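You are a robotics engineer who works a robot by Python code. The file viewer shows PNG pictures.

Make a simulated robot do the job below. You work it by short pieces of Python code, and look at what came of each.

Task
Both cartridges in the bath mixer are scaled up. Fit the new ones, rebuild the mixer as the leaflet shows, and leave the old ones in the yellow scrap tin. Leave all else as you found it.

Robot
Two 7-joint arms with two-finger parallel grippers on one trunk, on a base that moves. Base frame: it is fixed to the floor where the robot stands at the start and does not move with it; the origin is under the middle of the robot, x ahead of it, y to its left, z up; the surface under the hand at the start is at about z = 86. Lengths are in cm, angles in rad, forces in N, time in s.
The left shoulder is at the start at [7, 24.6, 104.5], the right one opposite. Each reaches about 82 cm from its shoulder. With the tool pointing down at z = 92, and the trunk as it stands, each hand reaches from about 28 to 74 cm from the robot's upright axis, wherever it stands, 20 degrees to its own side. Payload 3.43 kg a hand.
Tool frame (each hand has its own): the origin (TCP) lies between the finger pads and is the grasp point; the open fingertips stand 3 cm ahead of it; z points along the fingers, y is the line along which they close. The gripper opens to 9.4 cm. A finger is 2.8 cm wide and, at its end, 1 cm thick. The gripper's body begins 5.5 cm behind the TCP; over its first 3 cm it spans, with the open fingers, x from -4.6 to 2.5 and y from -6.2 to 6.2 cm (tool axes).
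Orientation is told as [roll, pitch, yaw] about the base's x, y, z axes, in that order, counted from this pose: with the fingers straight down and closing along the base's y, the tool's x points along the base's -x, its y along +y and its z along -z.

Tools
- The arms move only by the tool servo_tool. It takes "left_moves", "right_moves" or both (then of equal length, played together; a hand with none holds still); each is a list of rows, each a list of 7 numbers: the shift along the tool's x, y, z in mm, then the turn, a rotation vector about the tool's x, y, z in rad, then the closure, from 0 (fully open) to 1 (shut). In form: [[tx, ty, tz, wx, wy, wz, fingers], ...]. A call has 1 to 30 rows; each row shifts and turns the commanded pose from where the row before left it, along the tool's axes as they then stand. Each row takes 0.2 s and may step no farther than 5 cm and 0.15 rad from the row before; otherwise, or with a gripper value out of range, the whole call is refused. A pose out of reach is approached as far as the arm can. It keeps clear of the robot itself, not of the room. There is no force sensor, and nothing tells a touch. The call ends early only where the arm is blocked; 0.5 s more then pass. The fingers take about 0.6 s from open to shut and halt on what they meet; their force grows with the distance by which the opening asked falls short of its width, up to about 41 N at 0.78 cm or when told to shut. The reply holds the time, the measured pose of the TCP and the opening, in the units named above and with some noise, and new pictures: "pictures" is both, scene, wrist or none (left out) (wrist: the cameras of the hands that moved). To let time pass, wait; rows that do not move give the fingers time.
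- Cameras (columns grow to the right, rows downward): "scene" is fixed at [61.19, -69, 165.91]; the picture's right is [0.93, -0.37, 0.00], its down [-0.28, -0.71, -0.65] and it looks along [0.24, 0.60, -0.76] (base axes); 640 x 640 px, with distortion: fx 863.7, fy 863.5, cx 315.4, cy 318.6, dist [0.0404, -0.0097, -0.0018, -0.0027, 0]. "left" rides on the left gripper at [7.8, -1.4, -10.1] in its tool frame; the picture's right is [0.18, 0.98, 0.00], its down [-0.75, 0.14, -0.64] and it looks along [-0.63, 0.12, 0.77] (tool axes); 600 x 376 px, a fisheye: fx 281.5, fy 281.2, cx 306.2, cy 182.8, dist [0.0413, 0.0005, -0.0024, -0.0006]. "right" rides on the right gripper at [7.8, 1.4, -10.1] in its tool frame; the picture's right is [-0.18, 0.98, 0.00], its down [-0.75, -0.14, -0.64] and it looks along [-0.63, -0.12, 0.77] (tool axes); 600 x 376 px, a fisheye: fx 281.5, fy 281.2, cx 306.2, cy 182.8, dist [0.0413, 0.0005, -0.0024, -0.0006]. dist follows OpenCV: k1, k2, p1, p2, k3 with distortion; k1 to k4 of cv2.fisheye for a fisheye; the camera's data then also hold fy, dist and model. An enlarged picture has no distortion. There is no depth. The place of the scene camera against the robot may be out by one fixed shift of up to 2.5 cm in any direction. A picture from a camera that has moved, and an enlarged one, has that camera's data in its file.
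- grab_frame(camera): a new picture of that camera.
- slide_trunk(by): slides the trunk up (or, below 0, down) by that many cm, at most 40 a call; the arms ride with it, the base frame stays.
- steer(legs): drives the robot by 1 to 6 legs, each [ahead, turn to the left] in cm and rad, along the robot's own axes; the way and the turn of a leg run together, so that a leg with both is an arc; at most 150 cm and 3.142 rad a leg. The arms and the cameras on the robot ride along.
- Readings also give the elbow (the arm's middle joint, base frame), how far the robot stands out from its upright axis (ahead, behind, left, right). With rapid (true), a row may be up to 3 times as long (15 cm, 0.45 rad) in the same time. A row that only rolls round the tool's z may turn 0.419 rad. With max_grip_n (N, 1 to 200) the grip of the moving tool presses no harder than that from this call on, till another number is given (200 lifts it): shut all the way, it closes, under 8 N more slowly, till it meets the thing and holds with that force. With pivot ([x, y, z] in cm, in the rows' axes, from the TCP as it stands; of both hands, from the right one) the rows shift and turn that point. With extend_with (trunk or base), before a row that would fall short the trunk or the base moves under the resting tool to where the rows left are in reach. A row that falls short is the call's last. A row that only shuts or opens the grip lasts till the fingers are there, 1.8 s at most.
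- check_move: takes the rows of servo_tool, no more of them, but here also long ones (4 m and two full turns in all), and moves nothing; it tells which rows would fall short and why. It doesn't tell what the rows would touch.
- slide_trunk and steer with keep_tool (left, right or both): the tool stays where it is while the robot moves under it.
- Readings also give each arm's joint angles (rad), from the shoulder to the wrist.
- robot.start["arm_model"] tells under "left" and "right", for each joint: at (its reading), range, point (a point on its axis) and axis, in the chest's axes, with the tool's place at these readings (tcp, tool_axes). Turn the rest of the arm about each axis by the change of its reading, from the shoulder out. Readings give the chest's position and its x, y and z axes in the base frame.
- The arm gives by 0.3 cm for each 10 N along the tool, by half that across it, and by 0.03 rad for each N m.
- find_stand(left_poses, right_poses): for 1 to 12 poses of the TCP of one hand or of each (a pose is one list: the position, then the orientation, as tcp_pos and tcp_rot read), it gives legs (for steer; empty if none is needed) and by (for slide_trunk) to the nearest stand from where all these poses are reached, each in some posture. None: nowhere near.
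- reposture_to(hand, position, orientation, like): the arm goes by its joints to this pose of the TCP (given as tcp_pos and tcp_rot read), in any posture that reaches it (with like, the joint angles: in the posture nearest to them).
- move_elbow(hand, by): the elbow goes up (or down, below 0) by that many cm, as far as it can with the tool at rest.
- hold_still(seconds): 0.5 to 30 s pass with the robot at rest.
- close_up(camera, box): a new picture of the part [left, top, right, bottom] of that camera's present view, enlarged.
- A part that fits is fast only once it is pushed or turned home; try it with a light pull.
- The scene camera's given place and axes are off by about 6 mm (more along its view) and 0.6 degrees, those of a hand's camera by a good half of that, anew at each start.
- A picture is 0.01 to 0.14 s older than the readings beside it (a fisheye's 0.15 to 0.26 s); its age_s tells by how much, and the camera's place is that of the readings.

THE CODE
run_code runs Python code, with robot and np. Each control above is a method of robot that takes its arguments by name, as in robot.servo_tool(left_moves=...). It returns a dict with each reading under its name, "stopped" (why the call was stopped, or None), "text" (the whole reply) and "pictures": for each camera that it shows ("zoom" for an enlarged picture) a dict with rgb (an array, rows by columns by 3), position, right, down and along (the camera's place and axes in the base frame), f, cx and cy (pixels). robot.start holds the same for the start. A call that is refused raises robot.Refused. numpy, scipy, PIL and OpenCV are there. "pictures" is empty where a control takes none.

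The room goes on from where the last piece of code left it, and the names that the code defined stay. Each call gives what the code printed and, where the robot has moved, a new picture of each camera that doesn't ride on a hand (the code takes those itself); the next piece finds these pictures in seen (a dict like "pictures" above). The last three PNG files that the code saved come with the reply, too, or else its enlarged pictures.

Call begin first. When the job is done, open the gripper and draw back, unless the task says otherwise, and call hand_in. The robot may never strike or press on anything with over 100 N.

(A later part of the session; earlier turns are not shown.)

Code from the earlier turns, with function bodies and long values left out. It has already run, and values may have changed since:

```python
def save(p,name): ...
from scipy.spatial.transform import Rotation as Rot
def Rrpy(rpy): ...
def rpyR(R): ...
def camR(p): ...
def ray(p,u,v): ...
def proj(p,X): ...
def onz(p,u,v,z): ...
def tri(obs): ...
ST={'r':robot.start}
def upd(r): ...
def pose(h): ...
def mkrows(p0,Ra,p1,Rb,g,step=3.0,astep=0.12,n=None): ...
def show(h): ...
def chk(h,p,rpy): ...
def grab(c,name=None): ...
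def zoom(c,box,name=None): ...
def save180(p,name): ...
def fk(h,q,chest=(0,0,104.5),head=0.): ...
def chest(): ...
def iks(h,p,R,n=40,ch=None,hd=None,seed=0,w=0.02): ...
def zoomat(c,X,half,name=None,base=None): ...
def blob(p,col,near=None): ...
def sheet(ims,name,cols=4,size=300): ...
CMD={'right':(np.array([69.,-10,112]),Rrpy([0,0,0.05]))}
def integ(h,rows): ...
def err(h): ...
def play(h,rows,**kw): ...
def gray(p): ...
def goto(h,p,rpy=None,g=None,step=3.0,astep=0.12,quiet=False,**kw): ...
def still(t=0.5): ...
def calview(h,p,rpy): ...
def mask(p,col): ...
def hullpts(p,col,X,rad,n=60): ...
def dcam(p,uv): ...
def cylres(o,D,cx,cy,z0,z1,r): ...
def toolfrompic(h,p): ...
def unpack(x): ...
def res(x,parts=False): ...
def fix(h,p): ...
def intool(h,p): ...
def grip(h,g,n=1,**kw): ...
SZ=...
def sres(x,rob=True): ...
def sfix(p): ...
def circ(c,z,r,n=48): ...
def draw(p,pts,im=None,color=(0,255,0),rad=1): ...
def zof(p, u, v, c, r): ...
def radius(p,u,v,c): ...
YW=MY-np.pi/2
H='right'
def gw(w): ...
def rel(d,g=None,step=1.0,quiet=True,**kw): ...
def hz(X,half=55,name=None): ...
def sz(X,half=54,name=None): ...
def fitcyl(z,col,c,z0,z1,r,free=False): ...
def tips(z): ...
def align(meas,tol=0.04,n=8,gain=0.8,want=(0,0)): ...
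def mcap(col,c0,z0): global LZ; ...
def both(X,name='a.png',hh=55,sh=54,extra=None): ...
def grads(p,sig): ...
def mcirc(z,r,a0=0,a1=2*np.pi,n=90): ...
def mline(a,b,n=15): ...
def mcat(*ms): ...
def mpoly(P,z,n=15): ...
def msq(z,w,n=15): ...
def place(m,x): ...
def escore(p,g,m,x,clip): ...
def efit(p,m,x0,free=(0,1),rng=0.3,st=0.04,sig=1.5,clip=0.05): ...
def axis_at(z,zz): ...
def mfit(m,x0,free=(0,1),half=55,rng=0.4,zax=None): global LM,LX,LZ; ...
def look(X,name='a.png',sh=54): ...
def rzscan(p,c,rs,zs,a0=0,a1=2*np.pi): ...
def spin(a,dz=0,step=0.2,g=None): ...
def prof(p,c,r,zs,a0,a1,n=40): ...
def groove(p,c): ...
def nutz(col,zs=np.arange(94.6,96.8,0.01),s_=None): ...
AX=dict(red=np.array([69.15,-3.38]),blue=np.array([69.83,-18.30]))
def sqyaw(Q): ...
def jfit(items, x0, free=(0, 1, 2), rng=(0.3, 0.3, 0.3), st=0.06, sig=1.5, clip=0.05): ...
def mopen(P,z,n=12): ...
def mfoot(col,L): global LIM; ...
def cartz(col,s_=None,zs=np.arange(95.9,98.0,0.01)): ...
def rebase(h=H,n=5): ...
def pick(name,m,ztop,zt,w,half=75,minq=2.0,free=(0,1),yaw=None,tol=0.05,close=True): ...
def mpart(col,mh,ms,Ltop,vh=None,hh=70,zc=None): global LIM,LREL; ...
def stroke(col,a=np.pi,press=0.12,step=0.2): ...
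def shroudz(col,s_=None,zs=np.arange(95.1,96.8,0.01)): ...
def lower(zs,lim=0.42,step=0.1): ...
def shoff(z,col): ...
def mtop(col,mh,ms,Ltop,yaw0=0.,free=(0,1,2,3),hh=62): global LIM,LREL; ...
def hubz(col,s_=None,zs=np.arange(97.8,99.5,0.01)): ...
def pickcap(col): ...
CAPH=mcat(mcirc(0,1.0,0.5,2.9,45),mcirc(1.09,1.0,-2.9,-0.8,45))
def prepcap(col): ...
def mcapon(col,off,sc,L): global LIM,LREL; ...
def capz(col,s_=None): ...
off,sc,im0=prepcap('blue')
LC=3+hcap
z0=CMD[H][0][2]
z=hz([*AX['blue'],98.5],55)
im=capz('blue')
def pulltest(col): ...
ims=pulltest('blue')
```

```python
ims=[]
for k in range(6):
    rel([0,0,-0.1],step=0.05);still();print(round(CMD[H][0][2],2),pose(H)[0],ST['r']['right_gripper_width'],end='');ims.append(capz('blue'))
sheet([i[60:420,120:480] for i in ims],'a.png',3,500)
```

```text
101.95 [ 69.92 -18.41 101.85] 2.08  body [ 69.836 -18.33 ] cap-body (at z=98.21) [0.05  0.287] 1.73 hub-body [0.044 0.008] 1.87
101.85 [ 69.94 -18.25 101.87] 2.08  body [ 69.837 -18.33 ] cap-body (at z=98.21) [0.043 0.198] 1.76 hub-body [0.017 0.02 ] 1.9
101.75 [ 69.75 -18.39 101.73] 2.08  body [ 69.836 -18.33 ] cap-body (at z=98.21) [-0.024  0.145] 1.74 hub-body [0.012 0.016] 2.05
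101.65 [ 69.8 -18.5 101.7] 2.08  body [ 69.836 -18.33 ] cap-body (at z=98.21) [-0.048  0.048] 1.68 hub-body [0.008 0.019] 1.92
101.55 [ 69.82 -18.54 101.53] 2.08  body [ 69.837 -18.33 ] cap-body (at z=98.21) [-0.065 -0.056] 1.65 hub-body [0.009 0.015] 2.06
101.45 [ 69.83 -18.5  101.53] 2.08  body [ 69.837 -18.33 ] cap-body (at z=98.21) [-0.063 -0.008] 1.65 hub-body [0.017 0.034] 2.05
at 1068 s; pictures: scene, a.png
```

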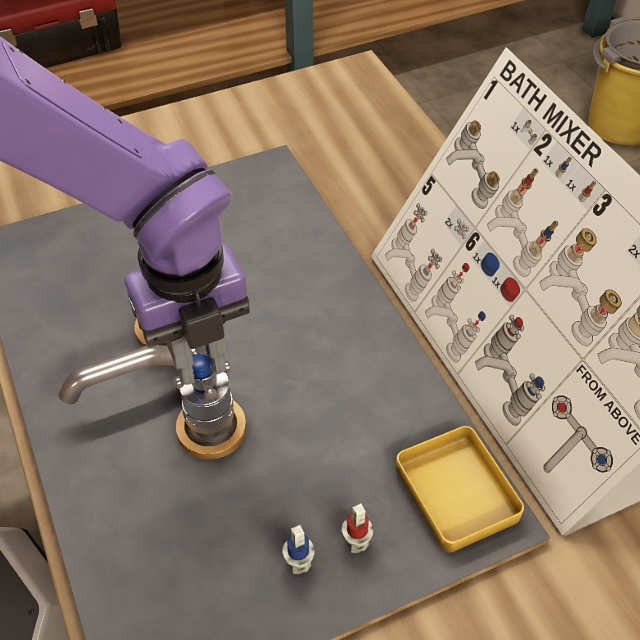

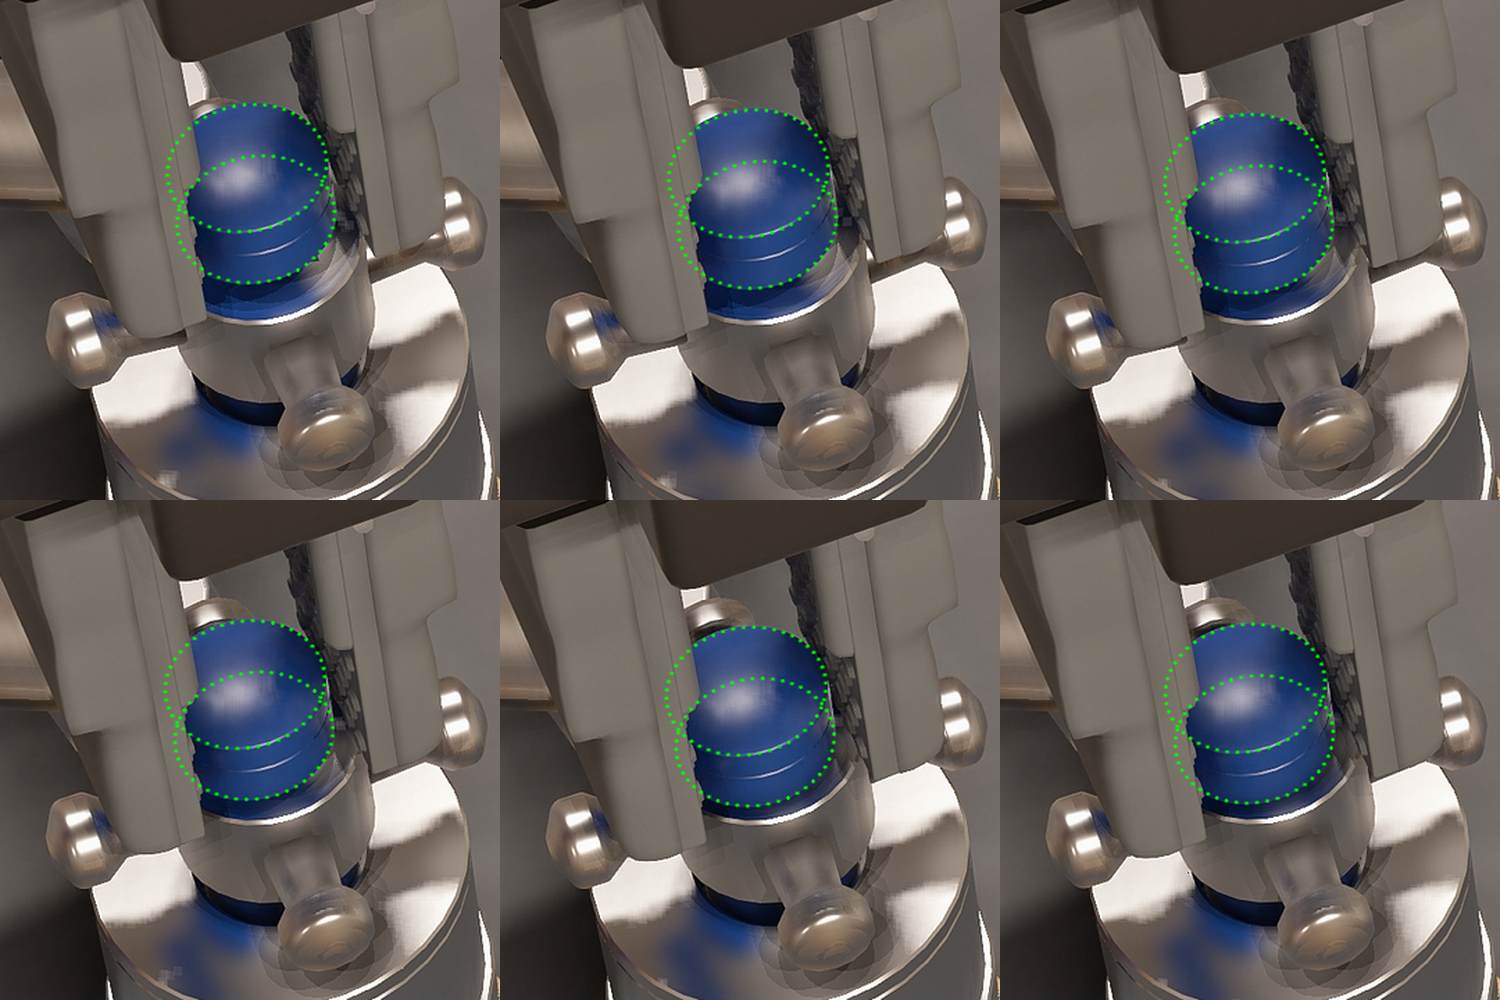

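```python
grip(H,gw(3.4));still();print('released',end='');a=capz('blue')
rel([0,0.05,0.15]);still();print(grip(H,1.0,max_grip_n=200));still();print('gripped',pose(H)[0],end='');capz('blue')
z0=CMD[H][0][2]
for d in (0.2,0.4,0.6,0.8,1.0):
    goto(H,[*CMD[H][0][:2],z0-d],step=0.07,quiet=True);still();print(d,err(H),end='');b=capz('blue')
goto(H,[*CMD[H][0][:2],z0-0.15],step=0.2,quiet=True);grip(H,gw(3.4));still();print('released',end='');c=capz('blue')
sheet([i[60:420,120:480] for i in (a,b,c)],'a.png',3,500)
```

```text
released  body [ 69.837 -18.33 ] cap-body (at z=98.21) [-0.082 -0.006] 2.2 hub-body [0.031 0.015] 2.66
1.97
gripped [ 69.83 -18.44 101.67]  body [ 69.837 -18.329] cap-body (at z=98.21) [-0.06  -0.015] 1.62 hub-body [0.046 0.023] 2.02
0.2 [-0.01  -0.18   0.27  -0.001 -0.001  0.005]  body [ 69.837 -18.329] cap-body (at z=98.21) [-0.061 -0.014] 1.64 hub-body [0.035 0.026] 2.01
0.4 [-0.01  -0.18   0.47  -0.004  0.001  0.004]  body [ 69.837 -18.329] cap-body (at z=98.21) [-0.065 -0.014] 1.63 hub-body [0.034 0.026] 2.01
0.6 [-0.02  -0.18   0.66  -0.004 -0.001  0.004]  body [ 69.838 -18.327] cap-body (at z=98.21) [-0.068 -0.015] 1.64 hub-body [0.031 0.021] 2.03
0.8 [-0.01  -0.17   0.86  -0.004 -0.004  0.005]  body [ 69.837 -18.327] cap-body (at z=98.21) [-0.065 -0.015] 1.63 hub-body [0.001 0.026] 1.99
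1.0 [-0.02  -0.17   1.06  -0.004 -0.008  0.004]  body [ 69.836 -18.325] cap-body (at z=98.21) [-0.067 -0.017] 1.64 hub-body [0.    0.023] 2.0
released  body [ 69.835 -18.323] cap-body (at z=98.21) [-0.078 -0.006] 2.21 hub-body [0.032 0.013] 2.72
at 1080 s; pictures: scene, a.png
```

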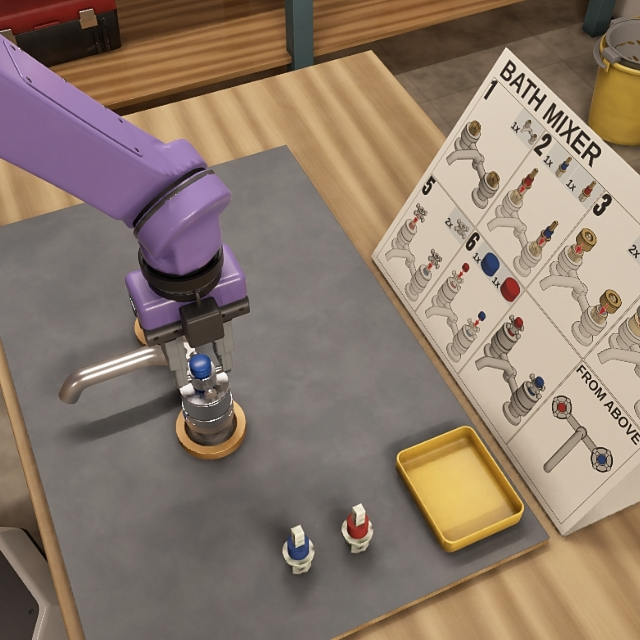

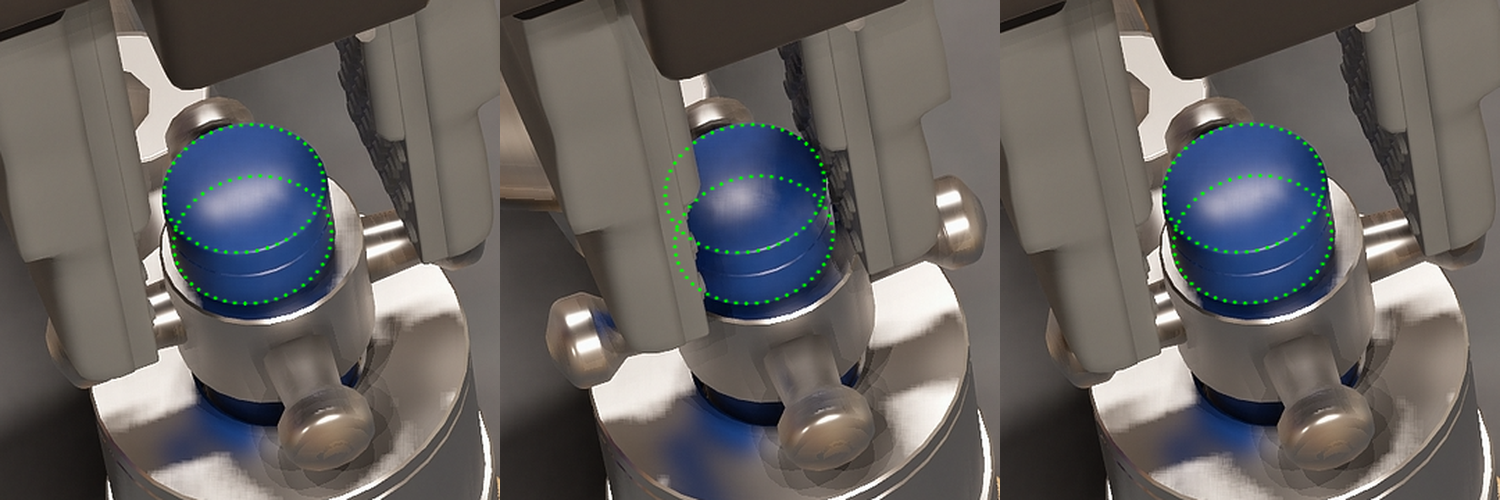

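```python
goto(H,[CMD[H][0][0],CMD[H][0][1]+0.08,101.6],step=0.3,quiet=True);still()
print('w',grip(H,1.0,max_grip_n=1));still(1.0);print(ST['r']['right_gripper_width']);ims=[capz('blue')]
for k in range(5):
    rel([0,0,0.08],step=0.04);still();print(round(CMD[H][0][2],2),pose(H)[0],ST['r']['right_gripper_width'],end='');ims.append(capz('blue'))
sheet([i[60:420,120:480] for i in ims],'a.png',3,500)
```

```text
w 2.05
2.05
  body [ 69.844 -18.323] cap-body (at z=98.21) [-0.059 -0.013] 1.69 hub-body [-0.001  0.023] 2.15
101.68 [ 69.7  -18.31 101.58] 2.05  body [ 69.846 -18.324] cap-body (at z=98.21) [-0.064 -0.014] 1.7 hub-body [-0.016  0.024] 2.17
101.76 [ 69.8  -18.34 101.68] 2.05  body [ 69.847 -18.322] cap-body (at z=98.21) [-0.056 -0.017] 1.74 hub-body [-0.002  0.022] 2.24
101.84 [ 69.77 -18.36 101.68] 2.1  body [ 69.849 -18.323] cap-body (at z=98.21) [-0.056 -0.015] 1.76 hub-body [-0.006  0.024] 2.27
101.92 [ 69.89 -18.47 101.8 ] 2.13  body [ 69.851 -18.323] cap-body (at z=98.21) [-0.057 -0.017] 1.8 hub-body [0.007 0.023] 2.36
102.0 [ 69.82 -18.26 101.75] 2.13  body [ 69.856 -18.322] cap-body (at z=98.21) [-0.055 -0.018] 1.85 hub-body [0.003 0.019] 2.37
at 1102 s; pictures: scene, a.png
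```

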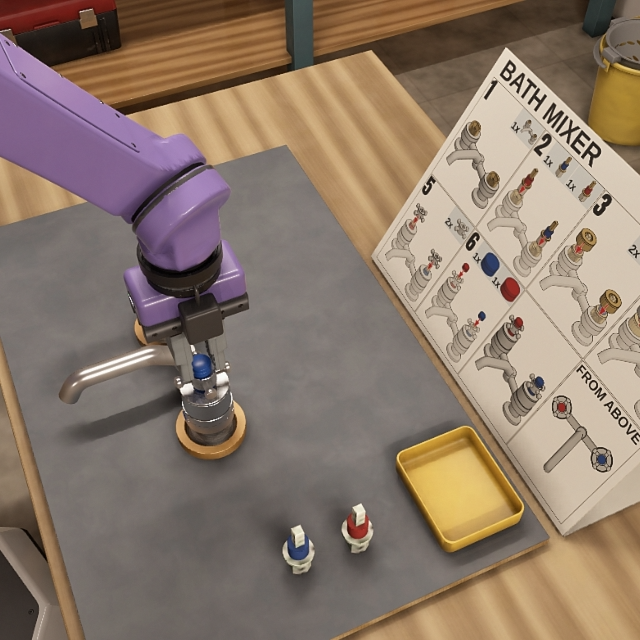

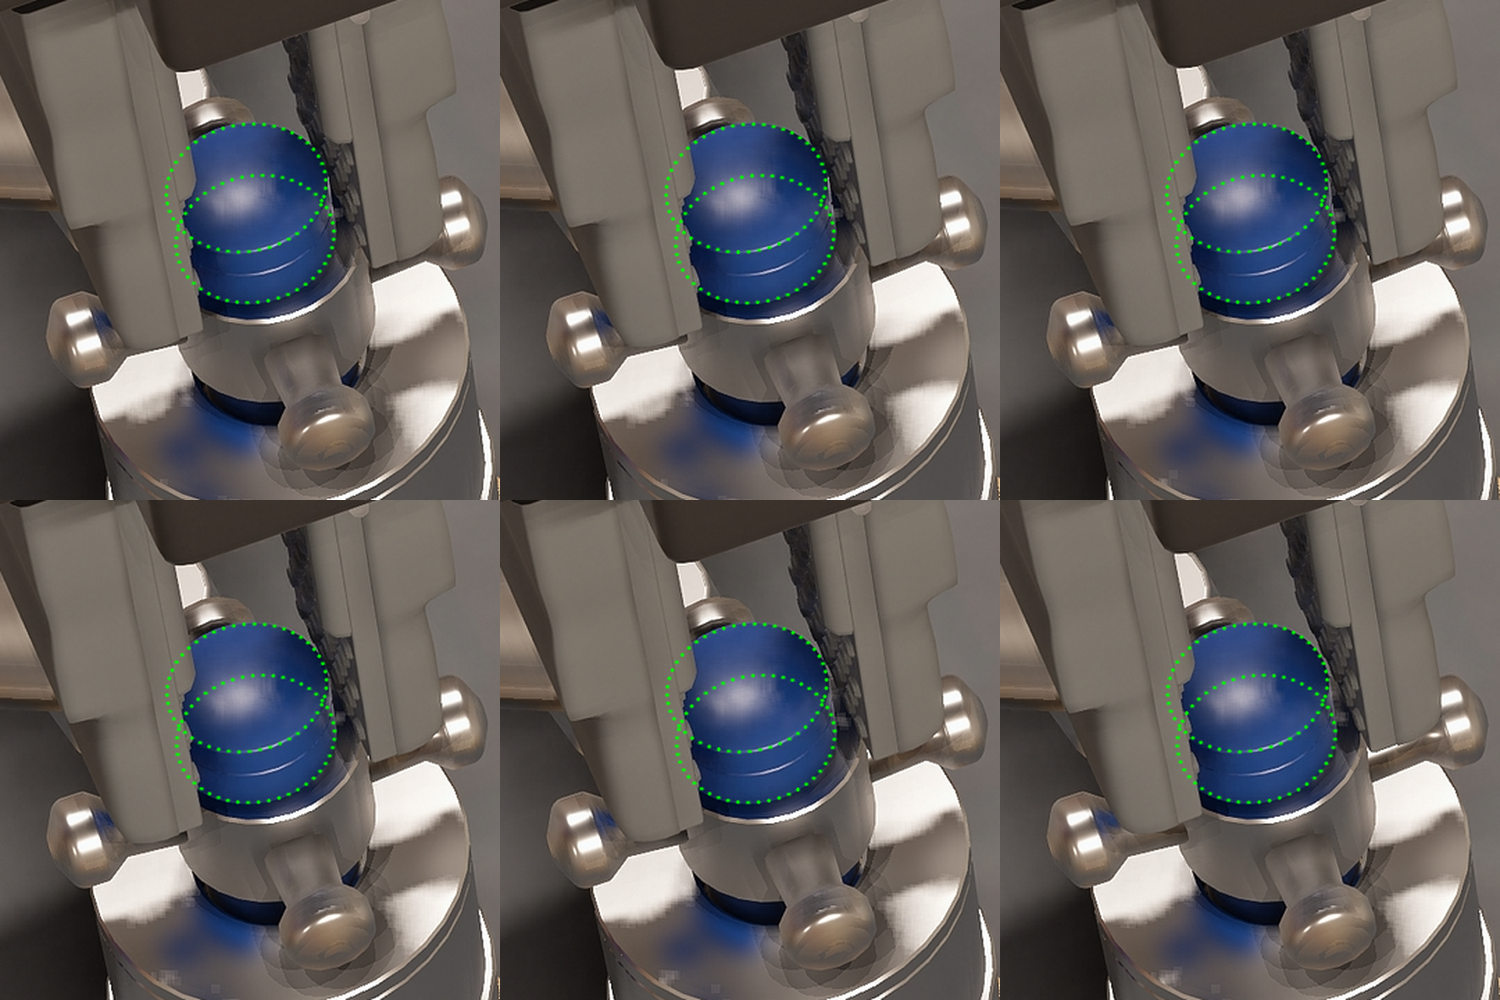

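```python
grip(H,gw(3.4));rel([0,0,2.5],step=0.8);still();capz('blue')
goto(H,[*AX['blue'],104.5],[0,0,-np.pi/2-np.pi/4],quiet=True,g=gw(7.0));still();show(H)
goto(H,[*AX['blue'],99.5],step=0.8,quiet=True);still()
z=hz([*AX['blue'],96],80);s_=sz([*AX['blue'],95],58);print(z['tp'])
sheet([z['rgb'],s_['rgb']],'a.png',2,600)
```

```text
body [ 69.856 -18.321] cap-body (at z=98.21) [-0.083 -0.011] 2.19 hub-body [0.019 0.017] 2.78
right [69.97, -18.34, 104.28] [-0.001, -0.001, -2.354] w 6.99 q [2.777, 0.035, -0.302, 2.087, 0.326, -0.815, 2.538] elb [46.22, -17.98, 147.19]
[ 69.974 -18.364  99.561]
at 1111 s; pictures: scene, a.png
```

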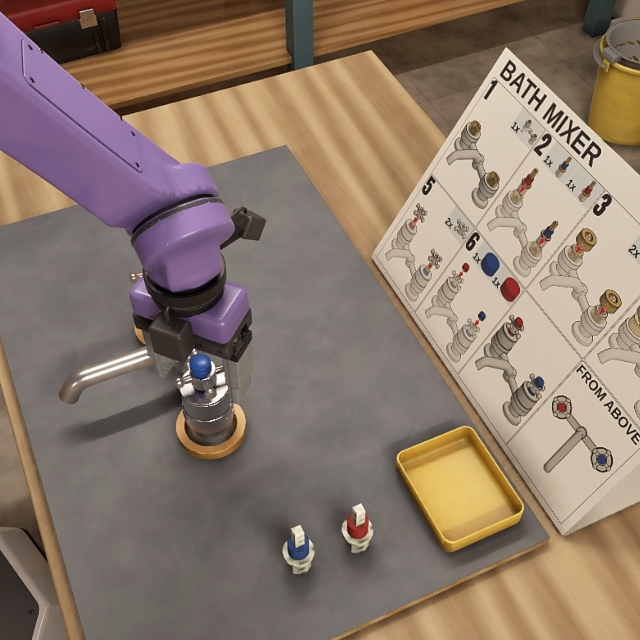

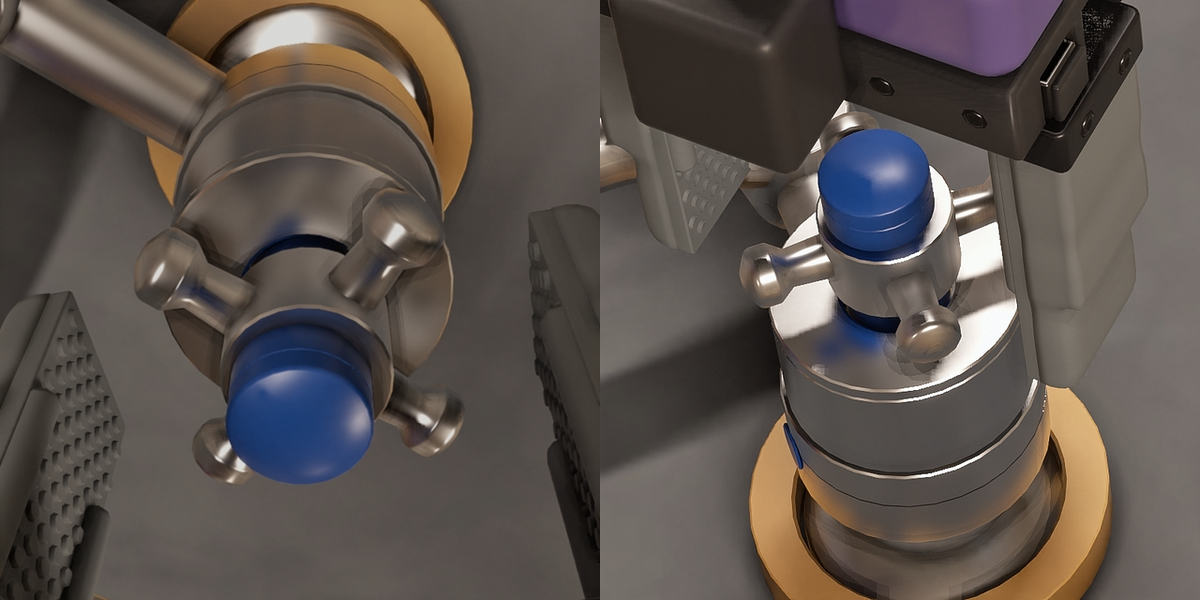

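```python
goto(H,[AX['blue'][0]-0.05,AX['blue'][1],96.7],step=0.5,quiet=True,g=gw(6.2));still()
def sgap():
    s_=sz([*AX['blue'],93.5],40);return s_['rgb']
ims=[]
print('w',grip(H,1.0,max_grip_n=1.5));still(1.0);ims.append(sgap());print(pose(H)[0])
rel([0,0,0.4],step=0.05);still();print(pose(H)[0],ST['r']['right_gripper_width']);ims.append(sgap())
rel([0,0,-0.45],step=0.05);still();print(grip(H,1.0,max_grip_n=200));z0=CMD[H][0][2]
rel([0,0,-1.05],step=0.07);still();print('press',err(H));ims.append(sgap())
rel([0,0,1.05],step=0.2);grip(H,gw(6.0));still()
print('w',grip(H,1.0,max_grip_n=1.5));still(1.0);ims.append(sgap());print(pose(H)[0])
rel([0,0,0.4],step=0.05);still();print(pose(H)[0],ST['r']['right_gripper_width']);ims.append(sgap())
rel([0,0,-0.5],step=0.05);still();ims.append(sgap())
sheet(ims,'a.png',3,520)
```

```text
w 4.84
[ 69.76 -18.23  96.57]
[ 69.74 -18.35  97.07] 4.84
4.77
press [-0.03  -0.12   0.88   0.    -0.001  0.002]
w 4.82
[ 69.77 -18.37  96.46]
[ 69.79 -18.45  96.81] 4.82
at 1135 s; pictures: scene, a.png
```

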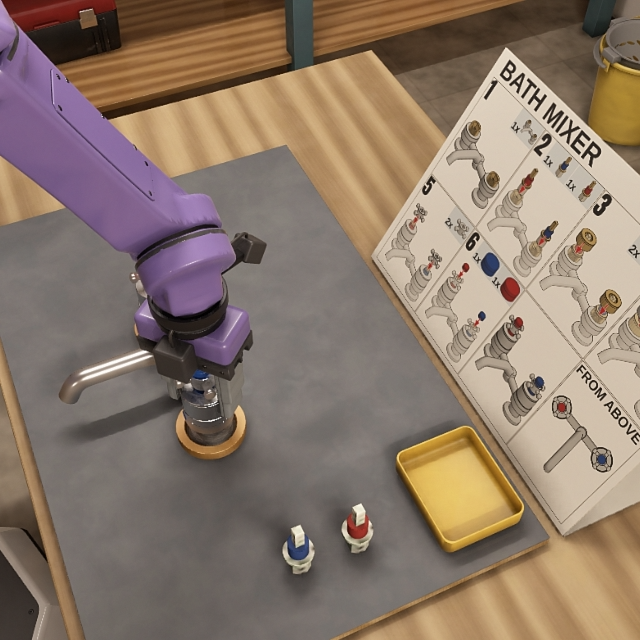

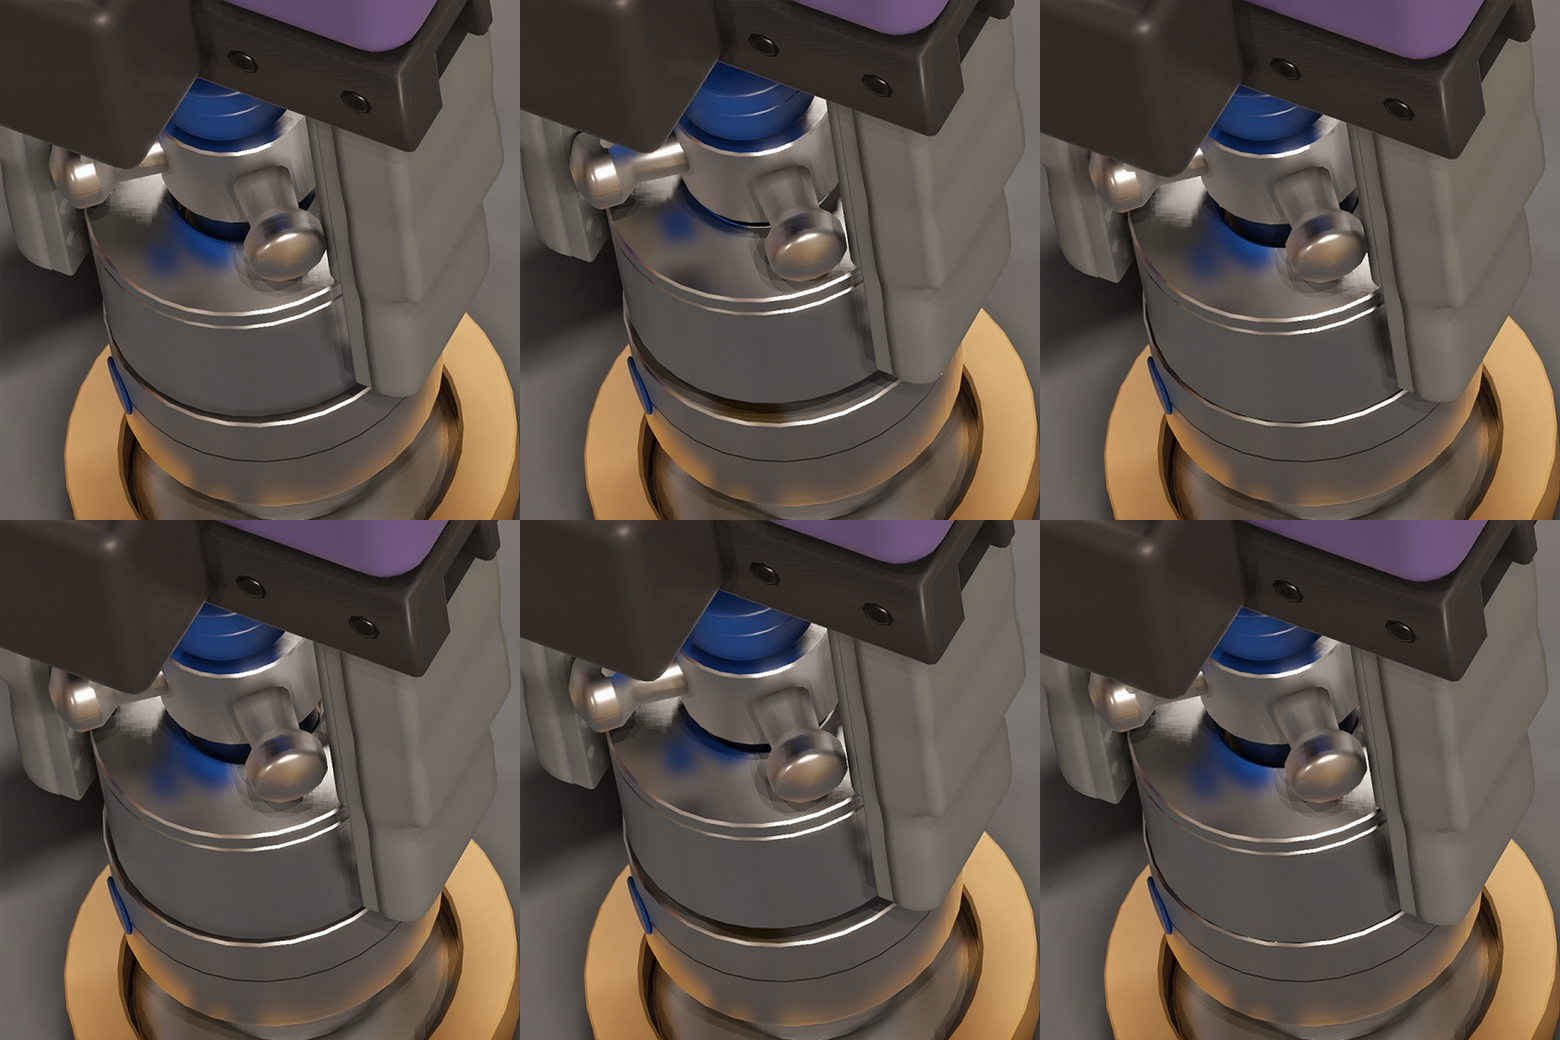

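```python
rel([0,0,-0.1],step=0.05);grip(H,gw(7.0),max_grip_n=200);still();rel([0,0,7.8],step=0.8);still();shroudz('blue')
goto(H,[*AX['blue'],104.5],[0,0,-np.pi/2],quiet=True,g=gw(7.4));goto(H,[*AX['blue'],99.8],step=0.8,quiet=True);still()
def hyaw(col):
    s_=sz([*AX[col],97.3],36);return s_
align(mfit(CAPH,[*AX['blue'],98.21,0]),tol=0.06,gain=0.5,want=np.array([-0.09,-0.03]))
a=hyaw('blue');print(grip(H,1.0));z0=CMD[H][0][2]
rel([0,0,-1.0],step=0.07);still();print('press',err(H));b=hyaw('blue')
rel([0,0,1.0],step=0.2);grip(H,gw(6.8));still()
print('w',grip(H,1.0,max_grip_n=1.5));still(1.0);c=hyaw('blue')
spin(0.045,step=0.009);still();print(err(H),ST['r']['right_gripper_width']);d=hyaw('blue')
grip(H,gw(7.4),max_grip_n=200);still();e_=hyaw('blue')
def ov(p,col,yaw):
    R=Rot.from_euler('z',yaw).as_matrix();P=np.array([[s*t,0,97.28] for s in(-1,1) for t in np.arange(1.3,3.3,.1)]+[[0,-t,97.28] for t in np.arange(1.3,3.3,.1)])@R.T+np.r_[AX[col]+[0.02,-0.02],0];return draw(p,P,rad=.8)
sheet([ov(p,'blue',0) for p in (a,b,c,d,e_)],'a.png',3,560)
```

```text
body [ 69.855 -18.322] 0.141 shroud top 95.39 2.3
  fit [ 69.86  -18.192  98.21    0.   ] 2.17 tcp [ 69.961 -18.559  99.532]  off [-0.011  0.397]
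  fit [ 69.832 -18.237  98.21    0.   ] 2.23 tcp [ 69.876 -18.374  99.512]  off [0.046 0.169]
  fit [ 69.758 -18.121  98.21    0.   ] 2.14 tcp [ 69.839 -18.201  99.682]  off [0.006 0.111]
  fit [ 69.782 -18.124  98.21    0.   ] 2.19 tcp [ 69.896 -18.158  99.591]  off [-0.024  0.064]
  fit [ 69.89  -18.172  98.21    0.   ] 2.22 tcp [ 69.913 -18.167  99.59 ]  off [0.066 0.026]
  fit [ 69.854 -18.253  98.21    0.   ] 2.23 tcp [ 69.933 -18.148  99.579]  off [ 0.009 -0.075]
  fit [ 69.857 -18.253  98.21    0.   ] 2.22 tcp [ 69.934 -18.147  99.588]  off [ 0.01  -0.075]
  fit [ 69.86  -18.185  98.21    0.   ] 2.2 tcp [ 69.91  -18.175  99.677]  off [0.04 0.02]
5.7
press [-0.051 -0.178  0.93  -0.005 -0.007  0.002]
w 5.79
[-0.031 -0.158 -0.2   -0.006 -0.003  0.001] 5.79
at 1163 s; pictures: scene, a.png
```

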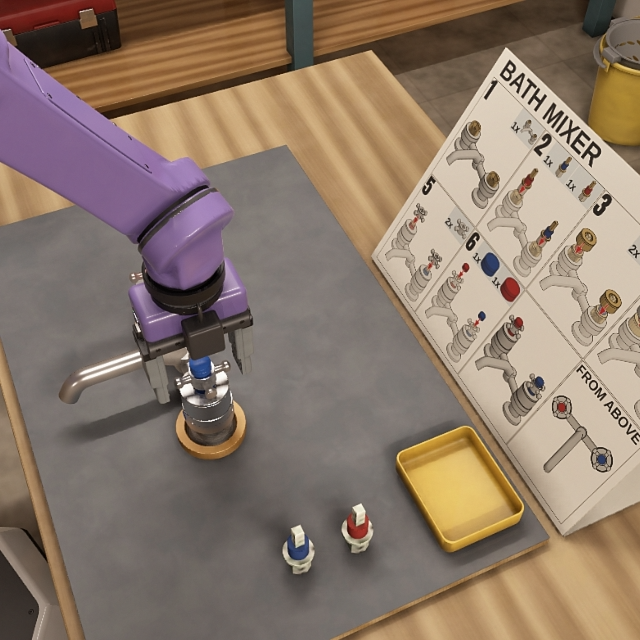

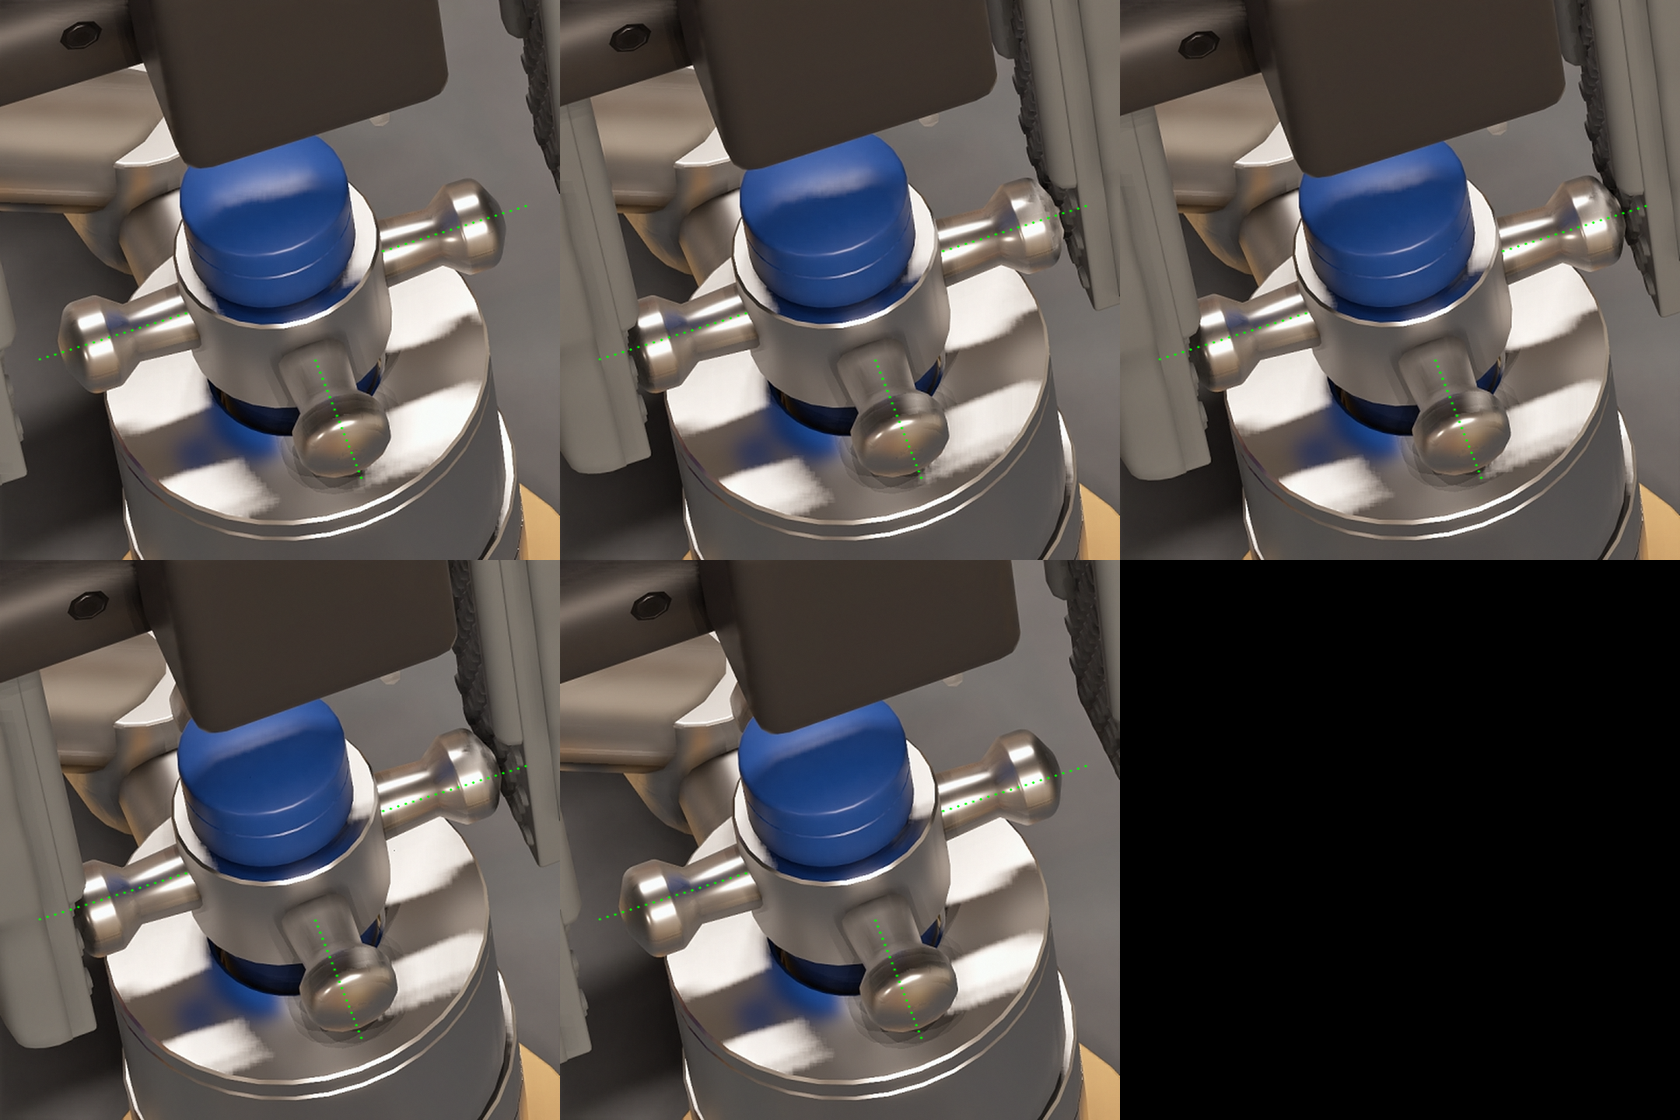

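```python
rel([0,0,5],step=0.8);goto(H,[*AX['red'],104.5],[0,0,-np.pi/2],quiet=True);goto(H,[*AX['red'],99.85],step=0.8,quiet=True);still()
align(mfit(CAPH,[*AX['red'],98.21,0]),tol=0.08,gain=0.5)
print('w',grip(H,1.0,max_grip_n=1.5));still(1.0)
spin(0.042,step=0.009);still();grip(H,gw(7.4),max_grip_n=200);still();a=ov(hyaw('red'),'red',0.046)
goto(H,[*CMD[H][0][:2],101.6],step=0.6,quiet=True);grip(H,gw(3.4));still()
align(mfit(CAPH,[*AX['red'],98.21,0]),tol=0.06,gain=0.5);print(pose(H)[0])
print(grip(H,1.0));still();capz('red');z0=CMD[H][0][2]
for d in (0.4,0.7,1.0,1.15):
    goto(H,[*CMD[H][0][:2],z0-d],step=0.07,quiet=True);still();print(d,err(H),end='');b=capz('red')
    if err(H)[2]>1.0: break
goto(H,[*CMD[H][0][:2],z0-0.1],step=0.2,quiet=True);grip(H,gw(3.4));still();print('released',end='');c=capz('red')
sheet([a,b,c],'a.png',3,560)
```

```text
fit [69.165 -3.19  98.21   0.   ] 2.33 tcp [69.048 -3.508 99.559]  off [0.118 0.321]
  fit [69.166 -3.167 98.21   0.   ] 2.24 tcp [69.136 -3.266 99.564]  off [0.032 0.099]
  fit [69.157 -3.179 98.21   0.   ] 2.26 tcp [69.21  -3.297 99.537]  off [-0.05   0.117]
  fit [69.208 -3.211 98.21   0.   ] 2.28 tcp [69.168 -3.301 99.485]  off [0.043 0.093]
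  fit [69.258 -3.397 98.21   0.   ] 2.11 tcp [69.294 -3.311 99.684]  off [-0.033 -0.084]
  fit [69.134 -3.178 98.21   0.   ] 2.23 tcp [69.091 -3.146 99.471]  off [ 0.045 -0.03 ]
w 5.79
  fit [69.148 -3.267 98.21   0.   ] 1.91 tcp [ 69.275  -3.24  101.369]  off [-0.124 -0.02 ]
  fit [69.114 -3.29  98.21   0.   ] 2.2 tcp [ 69.086  -3.398 101.226]  off [0.033 0.113]
  fit [69.176 -3.288 98.21   0.   ] 2.22 tcp [ 69.193  -3.291 101.207]  off [-0.015  0.009]
[ 69.2   -3.35 101.18]
1.99
  body [69.188 -3.414] cap-body (at z=98.21) [0.005 0.016] 1.9 hub-body [0.002 0.081] 2.28
0.4 [ 0.021 -0.29  -0.02  -0.004 -0.001  0.001]  body [69.186 -3.413] cap-body (at z=98.21) [0.006 0.017] 1.89 hub-body [0.005 0.082] 2.28
0.7 [ 0.021 -0.28   0.28  -0.004 -0.003  0.001]  body [69.186 -3.413] cap-body (at z=98.21) [0.003 0.017] 1.91 hub-body [0.002 0.082] 2.29
1.0 [ 0.011 -0.28   0.58  -0.003 -0.004 -0.001]  body [69.185 -3.412] cap-body (at z=98.21) [0.002 0.017] 1.91 hub-body [-0.001  0.083] 2.28
1.15 [ 0.001 -0.28   0.72  -0.002 -0.008 -0.001]  body [69.186 -3.411] cap-body (at z=98.21) [0.024 0.014] 1.92 hub-body [-0.006  0.081] 2.28
released  body [69.186 -3.408] cap-body (at z=98.21) [-0.006  0.024] 2.48 hub-body [-0.     0.085] 3.15
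at 1194 s; pictures: scene, a.png
```

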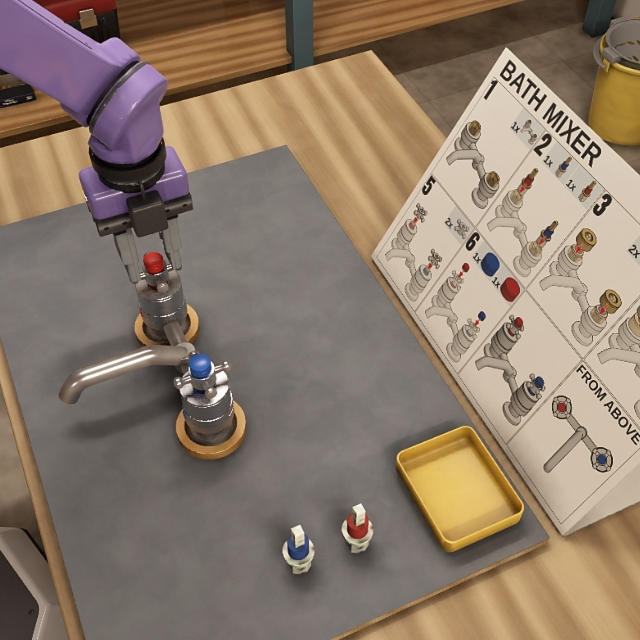

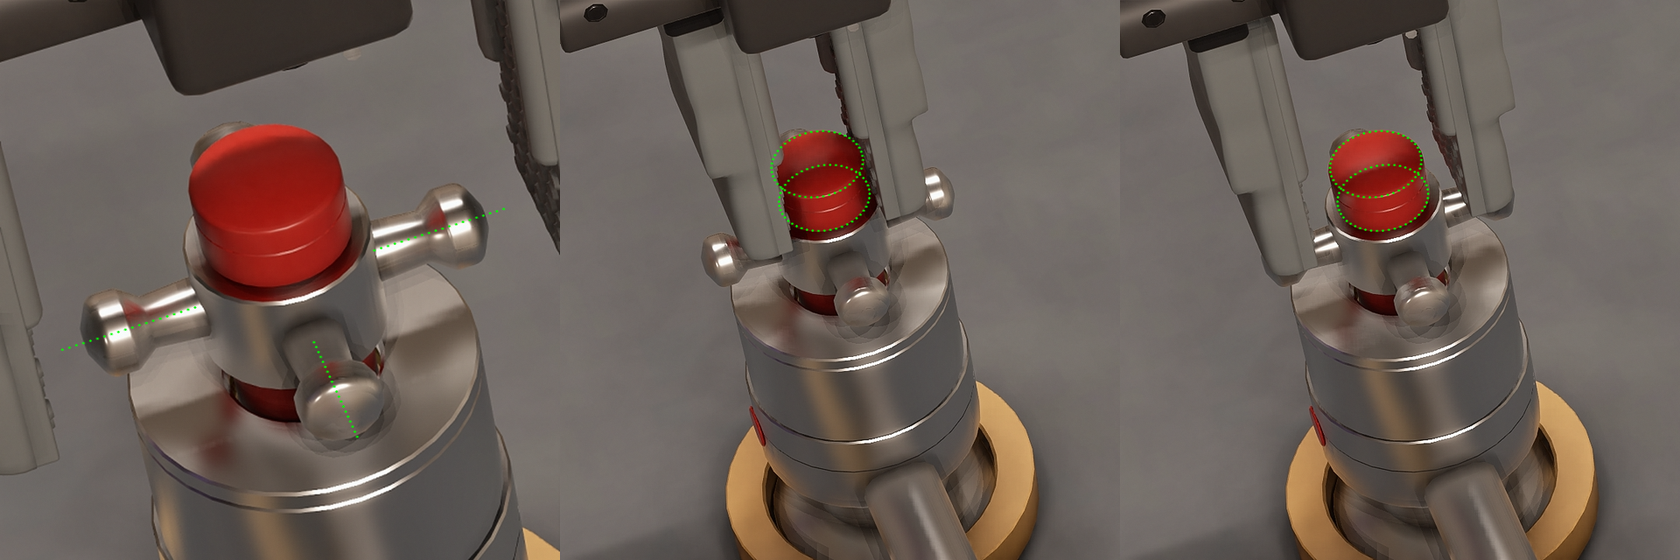

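```python
rel([0,0,0.3],step=0.3);still()
align(mfit(CAPH,[*AX['red'],98.21,0]),tol=0.05,gain=0.5);print(pose(H)[0])
print('w',grip(H,1.0,max_grip_n=1));still(1.0);print(ST['r']['right_gripper_width']);ims=[capz('red')]
for k in range(5):
    rel([0,0,0.1],step=0.04);still();print(round(CMD[H][0][2],2),pose(H)[0],ST['r']['right_gripper_width'],end='');ims.append(capz('red'))
sheet([i[60:420,120:480] for i in ims],'a.png',3,500)
```

```text
fit [69.082 -3.247 98.21   0.   ] 2.1 tcp [ 69.025  -3.185 101.488]  off [ 0.046 -0.057]
  fit [69.061 -3.261 98.21   0.   ] 1.97 tcp [ 69.089  -3.181 101.495]  off [-0.036 -0.073]
  fit [69.07  -3.266 98.21   0.   ] 2.0 tcp [ 69.1    -3.192 101.495]  off [-0.038 -0.067]
  fit [69.129 -3.147 98.21   0.   ] 2.21 tcp [ 69.149  -3.136 101.472]  off [-0.023 -0.006]
[ 69.19  -3.08 101.53]
w 2.05
2.06
  body [69.185 -3.409] cap-body (at z=98.21) [0.029 0.009] 2.24 hub-body [-0.016  0.08 ] 2.59
101.9 [ 69.16  -3.12 101.51] 2.06  body [69.185 -3.408] cap-body (at z=98.21) [0.023 0.011] 2.28 hub-body [-0.013  0.081] 2.61
102.0 [ 69.17  -3.12 101.51] 2.06  body [69.185 -3.408] cap-body (at z=98.21) [0.026 0.009] 2.24 hub-body [-0.01   0.082] 2.61
102.1 [ 69.16  -3.15 101.77] 2.06  body [69.186 -3.408] cap-body (at z=98.21) [0.013 0.019] 2.37 hub-body [-0.007  0.079] 2.57
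102.2 [ 69.21  -3.27 101.78] 2.08  body [69.186 -3.408] cap-body (at z=98.21) [0.011 0.02 ] 2.39 hub-body [-0.007  0.081] 2.6
102.3 [ 69.21  -3.28 101.78] 2.08  body [69.186 -3.408] cap-body (at z=98.21) [0.01  0.019] 2.39 hub-body [-0.007  0.081] 2.61
at 1209 s; pictures: scene, a.png
```

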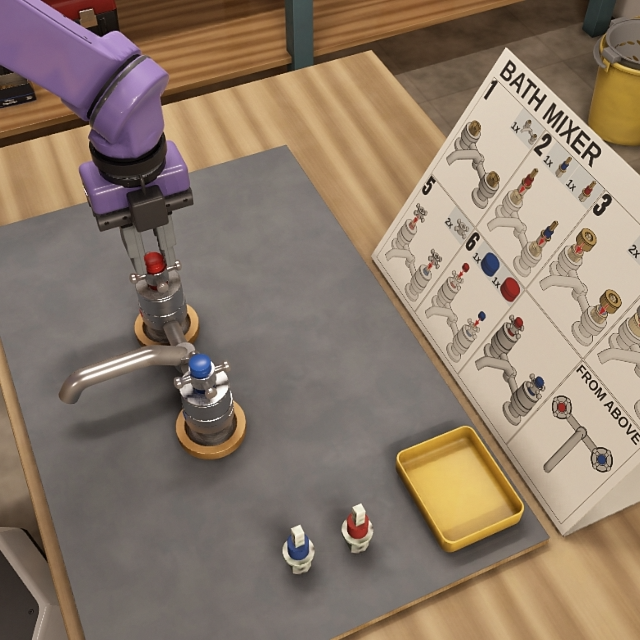

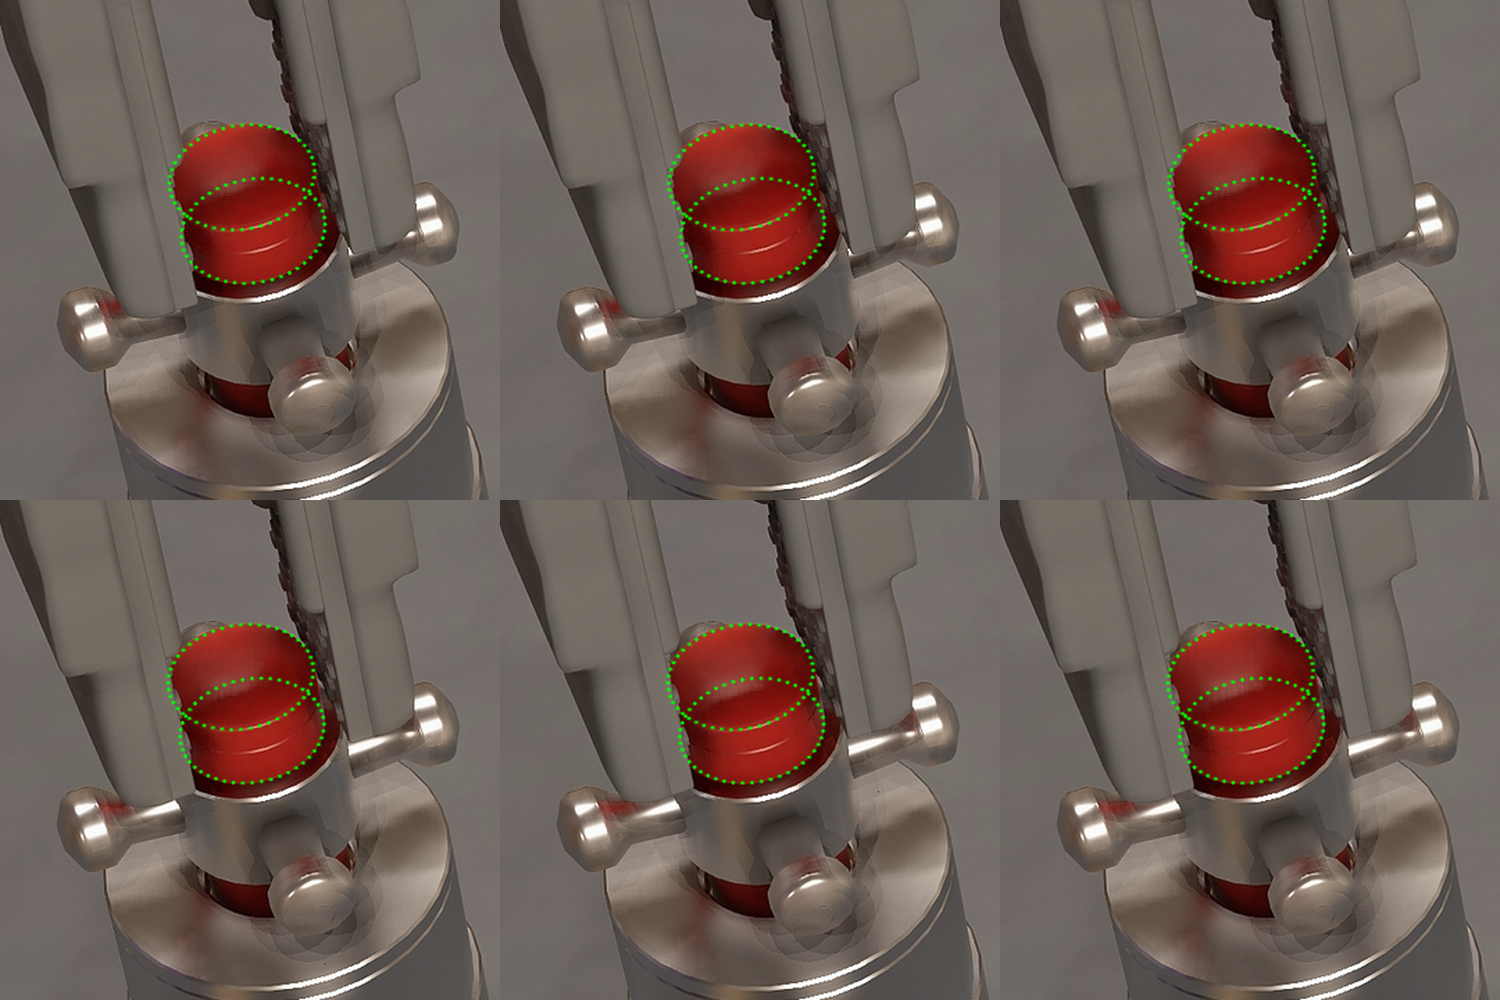

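```python
grip(H,gw(3.4),max_grip_n=200);rel([0,0,3],step=0.8);still()
ims=[]
for col in ('red','blue'):
    goto(H,[*AX[col],105],[0,0,YW],quiet=True);grip(H,1.0);still();b=err(H)[:3];print('bias',b)
    goto(H,[*(AX[col]-0.7*b[:2]),103.0-b[2]],step=0.5,quiet=True);still();print(pose(H)[0]);b=err(H)[2]
    for k in range(8):
        rel([0,0,-0.25],step=0.06);still();e=err(H)[2]-b;print(col,pose(H)[0],round(e,2))
        if e>0.75: break
    ims.append(sz([*AX[col],97],45)['rgb'])
    goto(H,[*CMD[H][0][:2],106],step=0.5,quiet=True);still();ims.append(capz(col))
sheet(ims,'a.png',2,600)
```

```text
bias [-0.07 -0.2  -0.51]
[ 69.17  -3.35 103.14]
red [ 69.21  -3.44 102.88] -0.01
red [ 69.17  -3.34 102.51] -0.13
red [ 69.17  -3.34 102.48] 0.09
red [ 69.16  -3.31 102.47] 0.33
red [ 69.12  -3.41 102.57] 0.68
red [ 69.13  -3.39 102.56] 0.92
  body [69.186 -3.406] cap-body (at z=98.21) [-0.013  0.026] 2.42 hub-body [-0.011  0.086] 2.02
bias [ 0.06 -0.14 -0.35]
[ 69.77 -18.34 103.06]
blue [ 69.84 -18.3  102.7 ] -0.11
blue [ 69.91 -18.29 102.47] -0.09
blue [ 69.89 -18.3  102.46] 0.15
blue [ 69.88 -18.29 102.46] 0.4
blue [ 69.86 -18.28 102.46] 0.65
blue [ 69.85 -18.34 102.45] 0.89
  body [ 69.848 -18.311] cap-body (at z=98.21) [-0.089  0.005] 2.26 hub-body [-0.014  0.058] 3.04
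at 1245 s; pictures: scene, a.png
```

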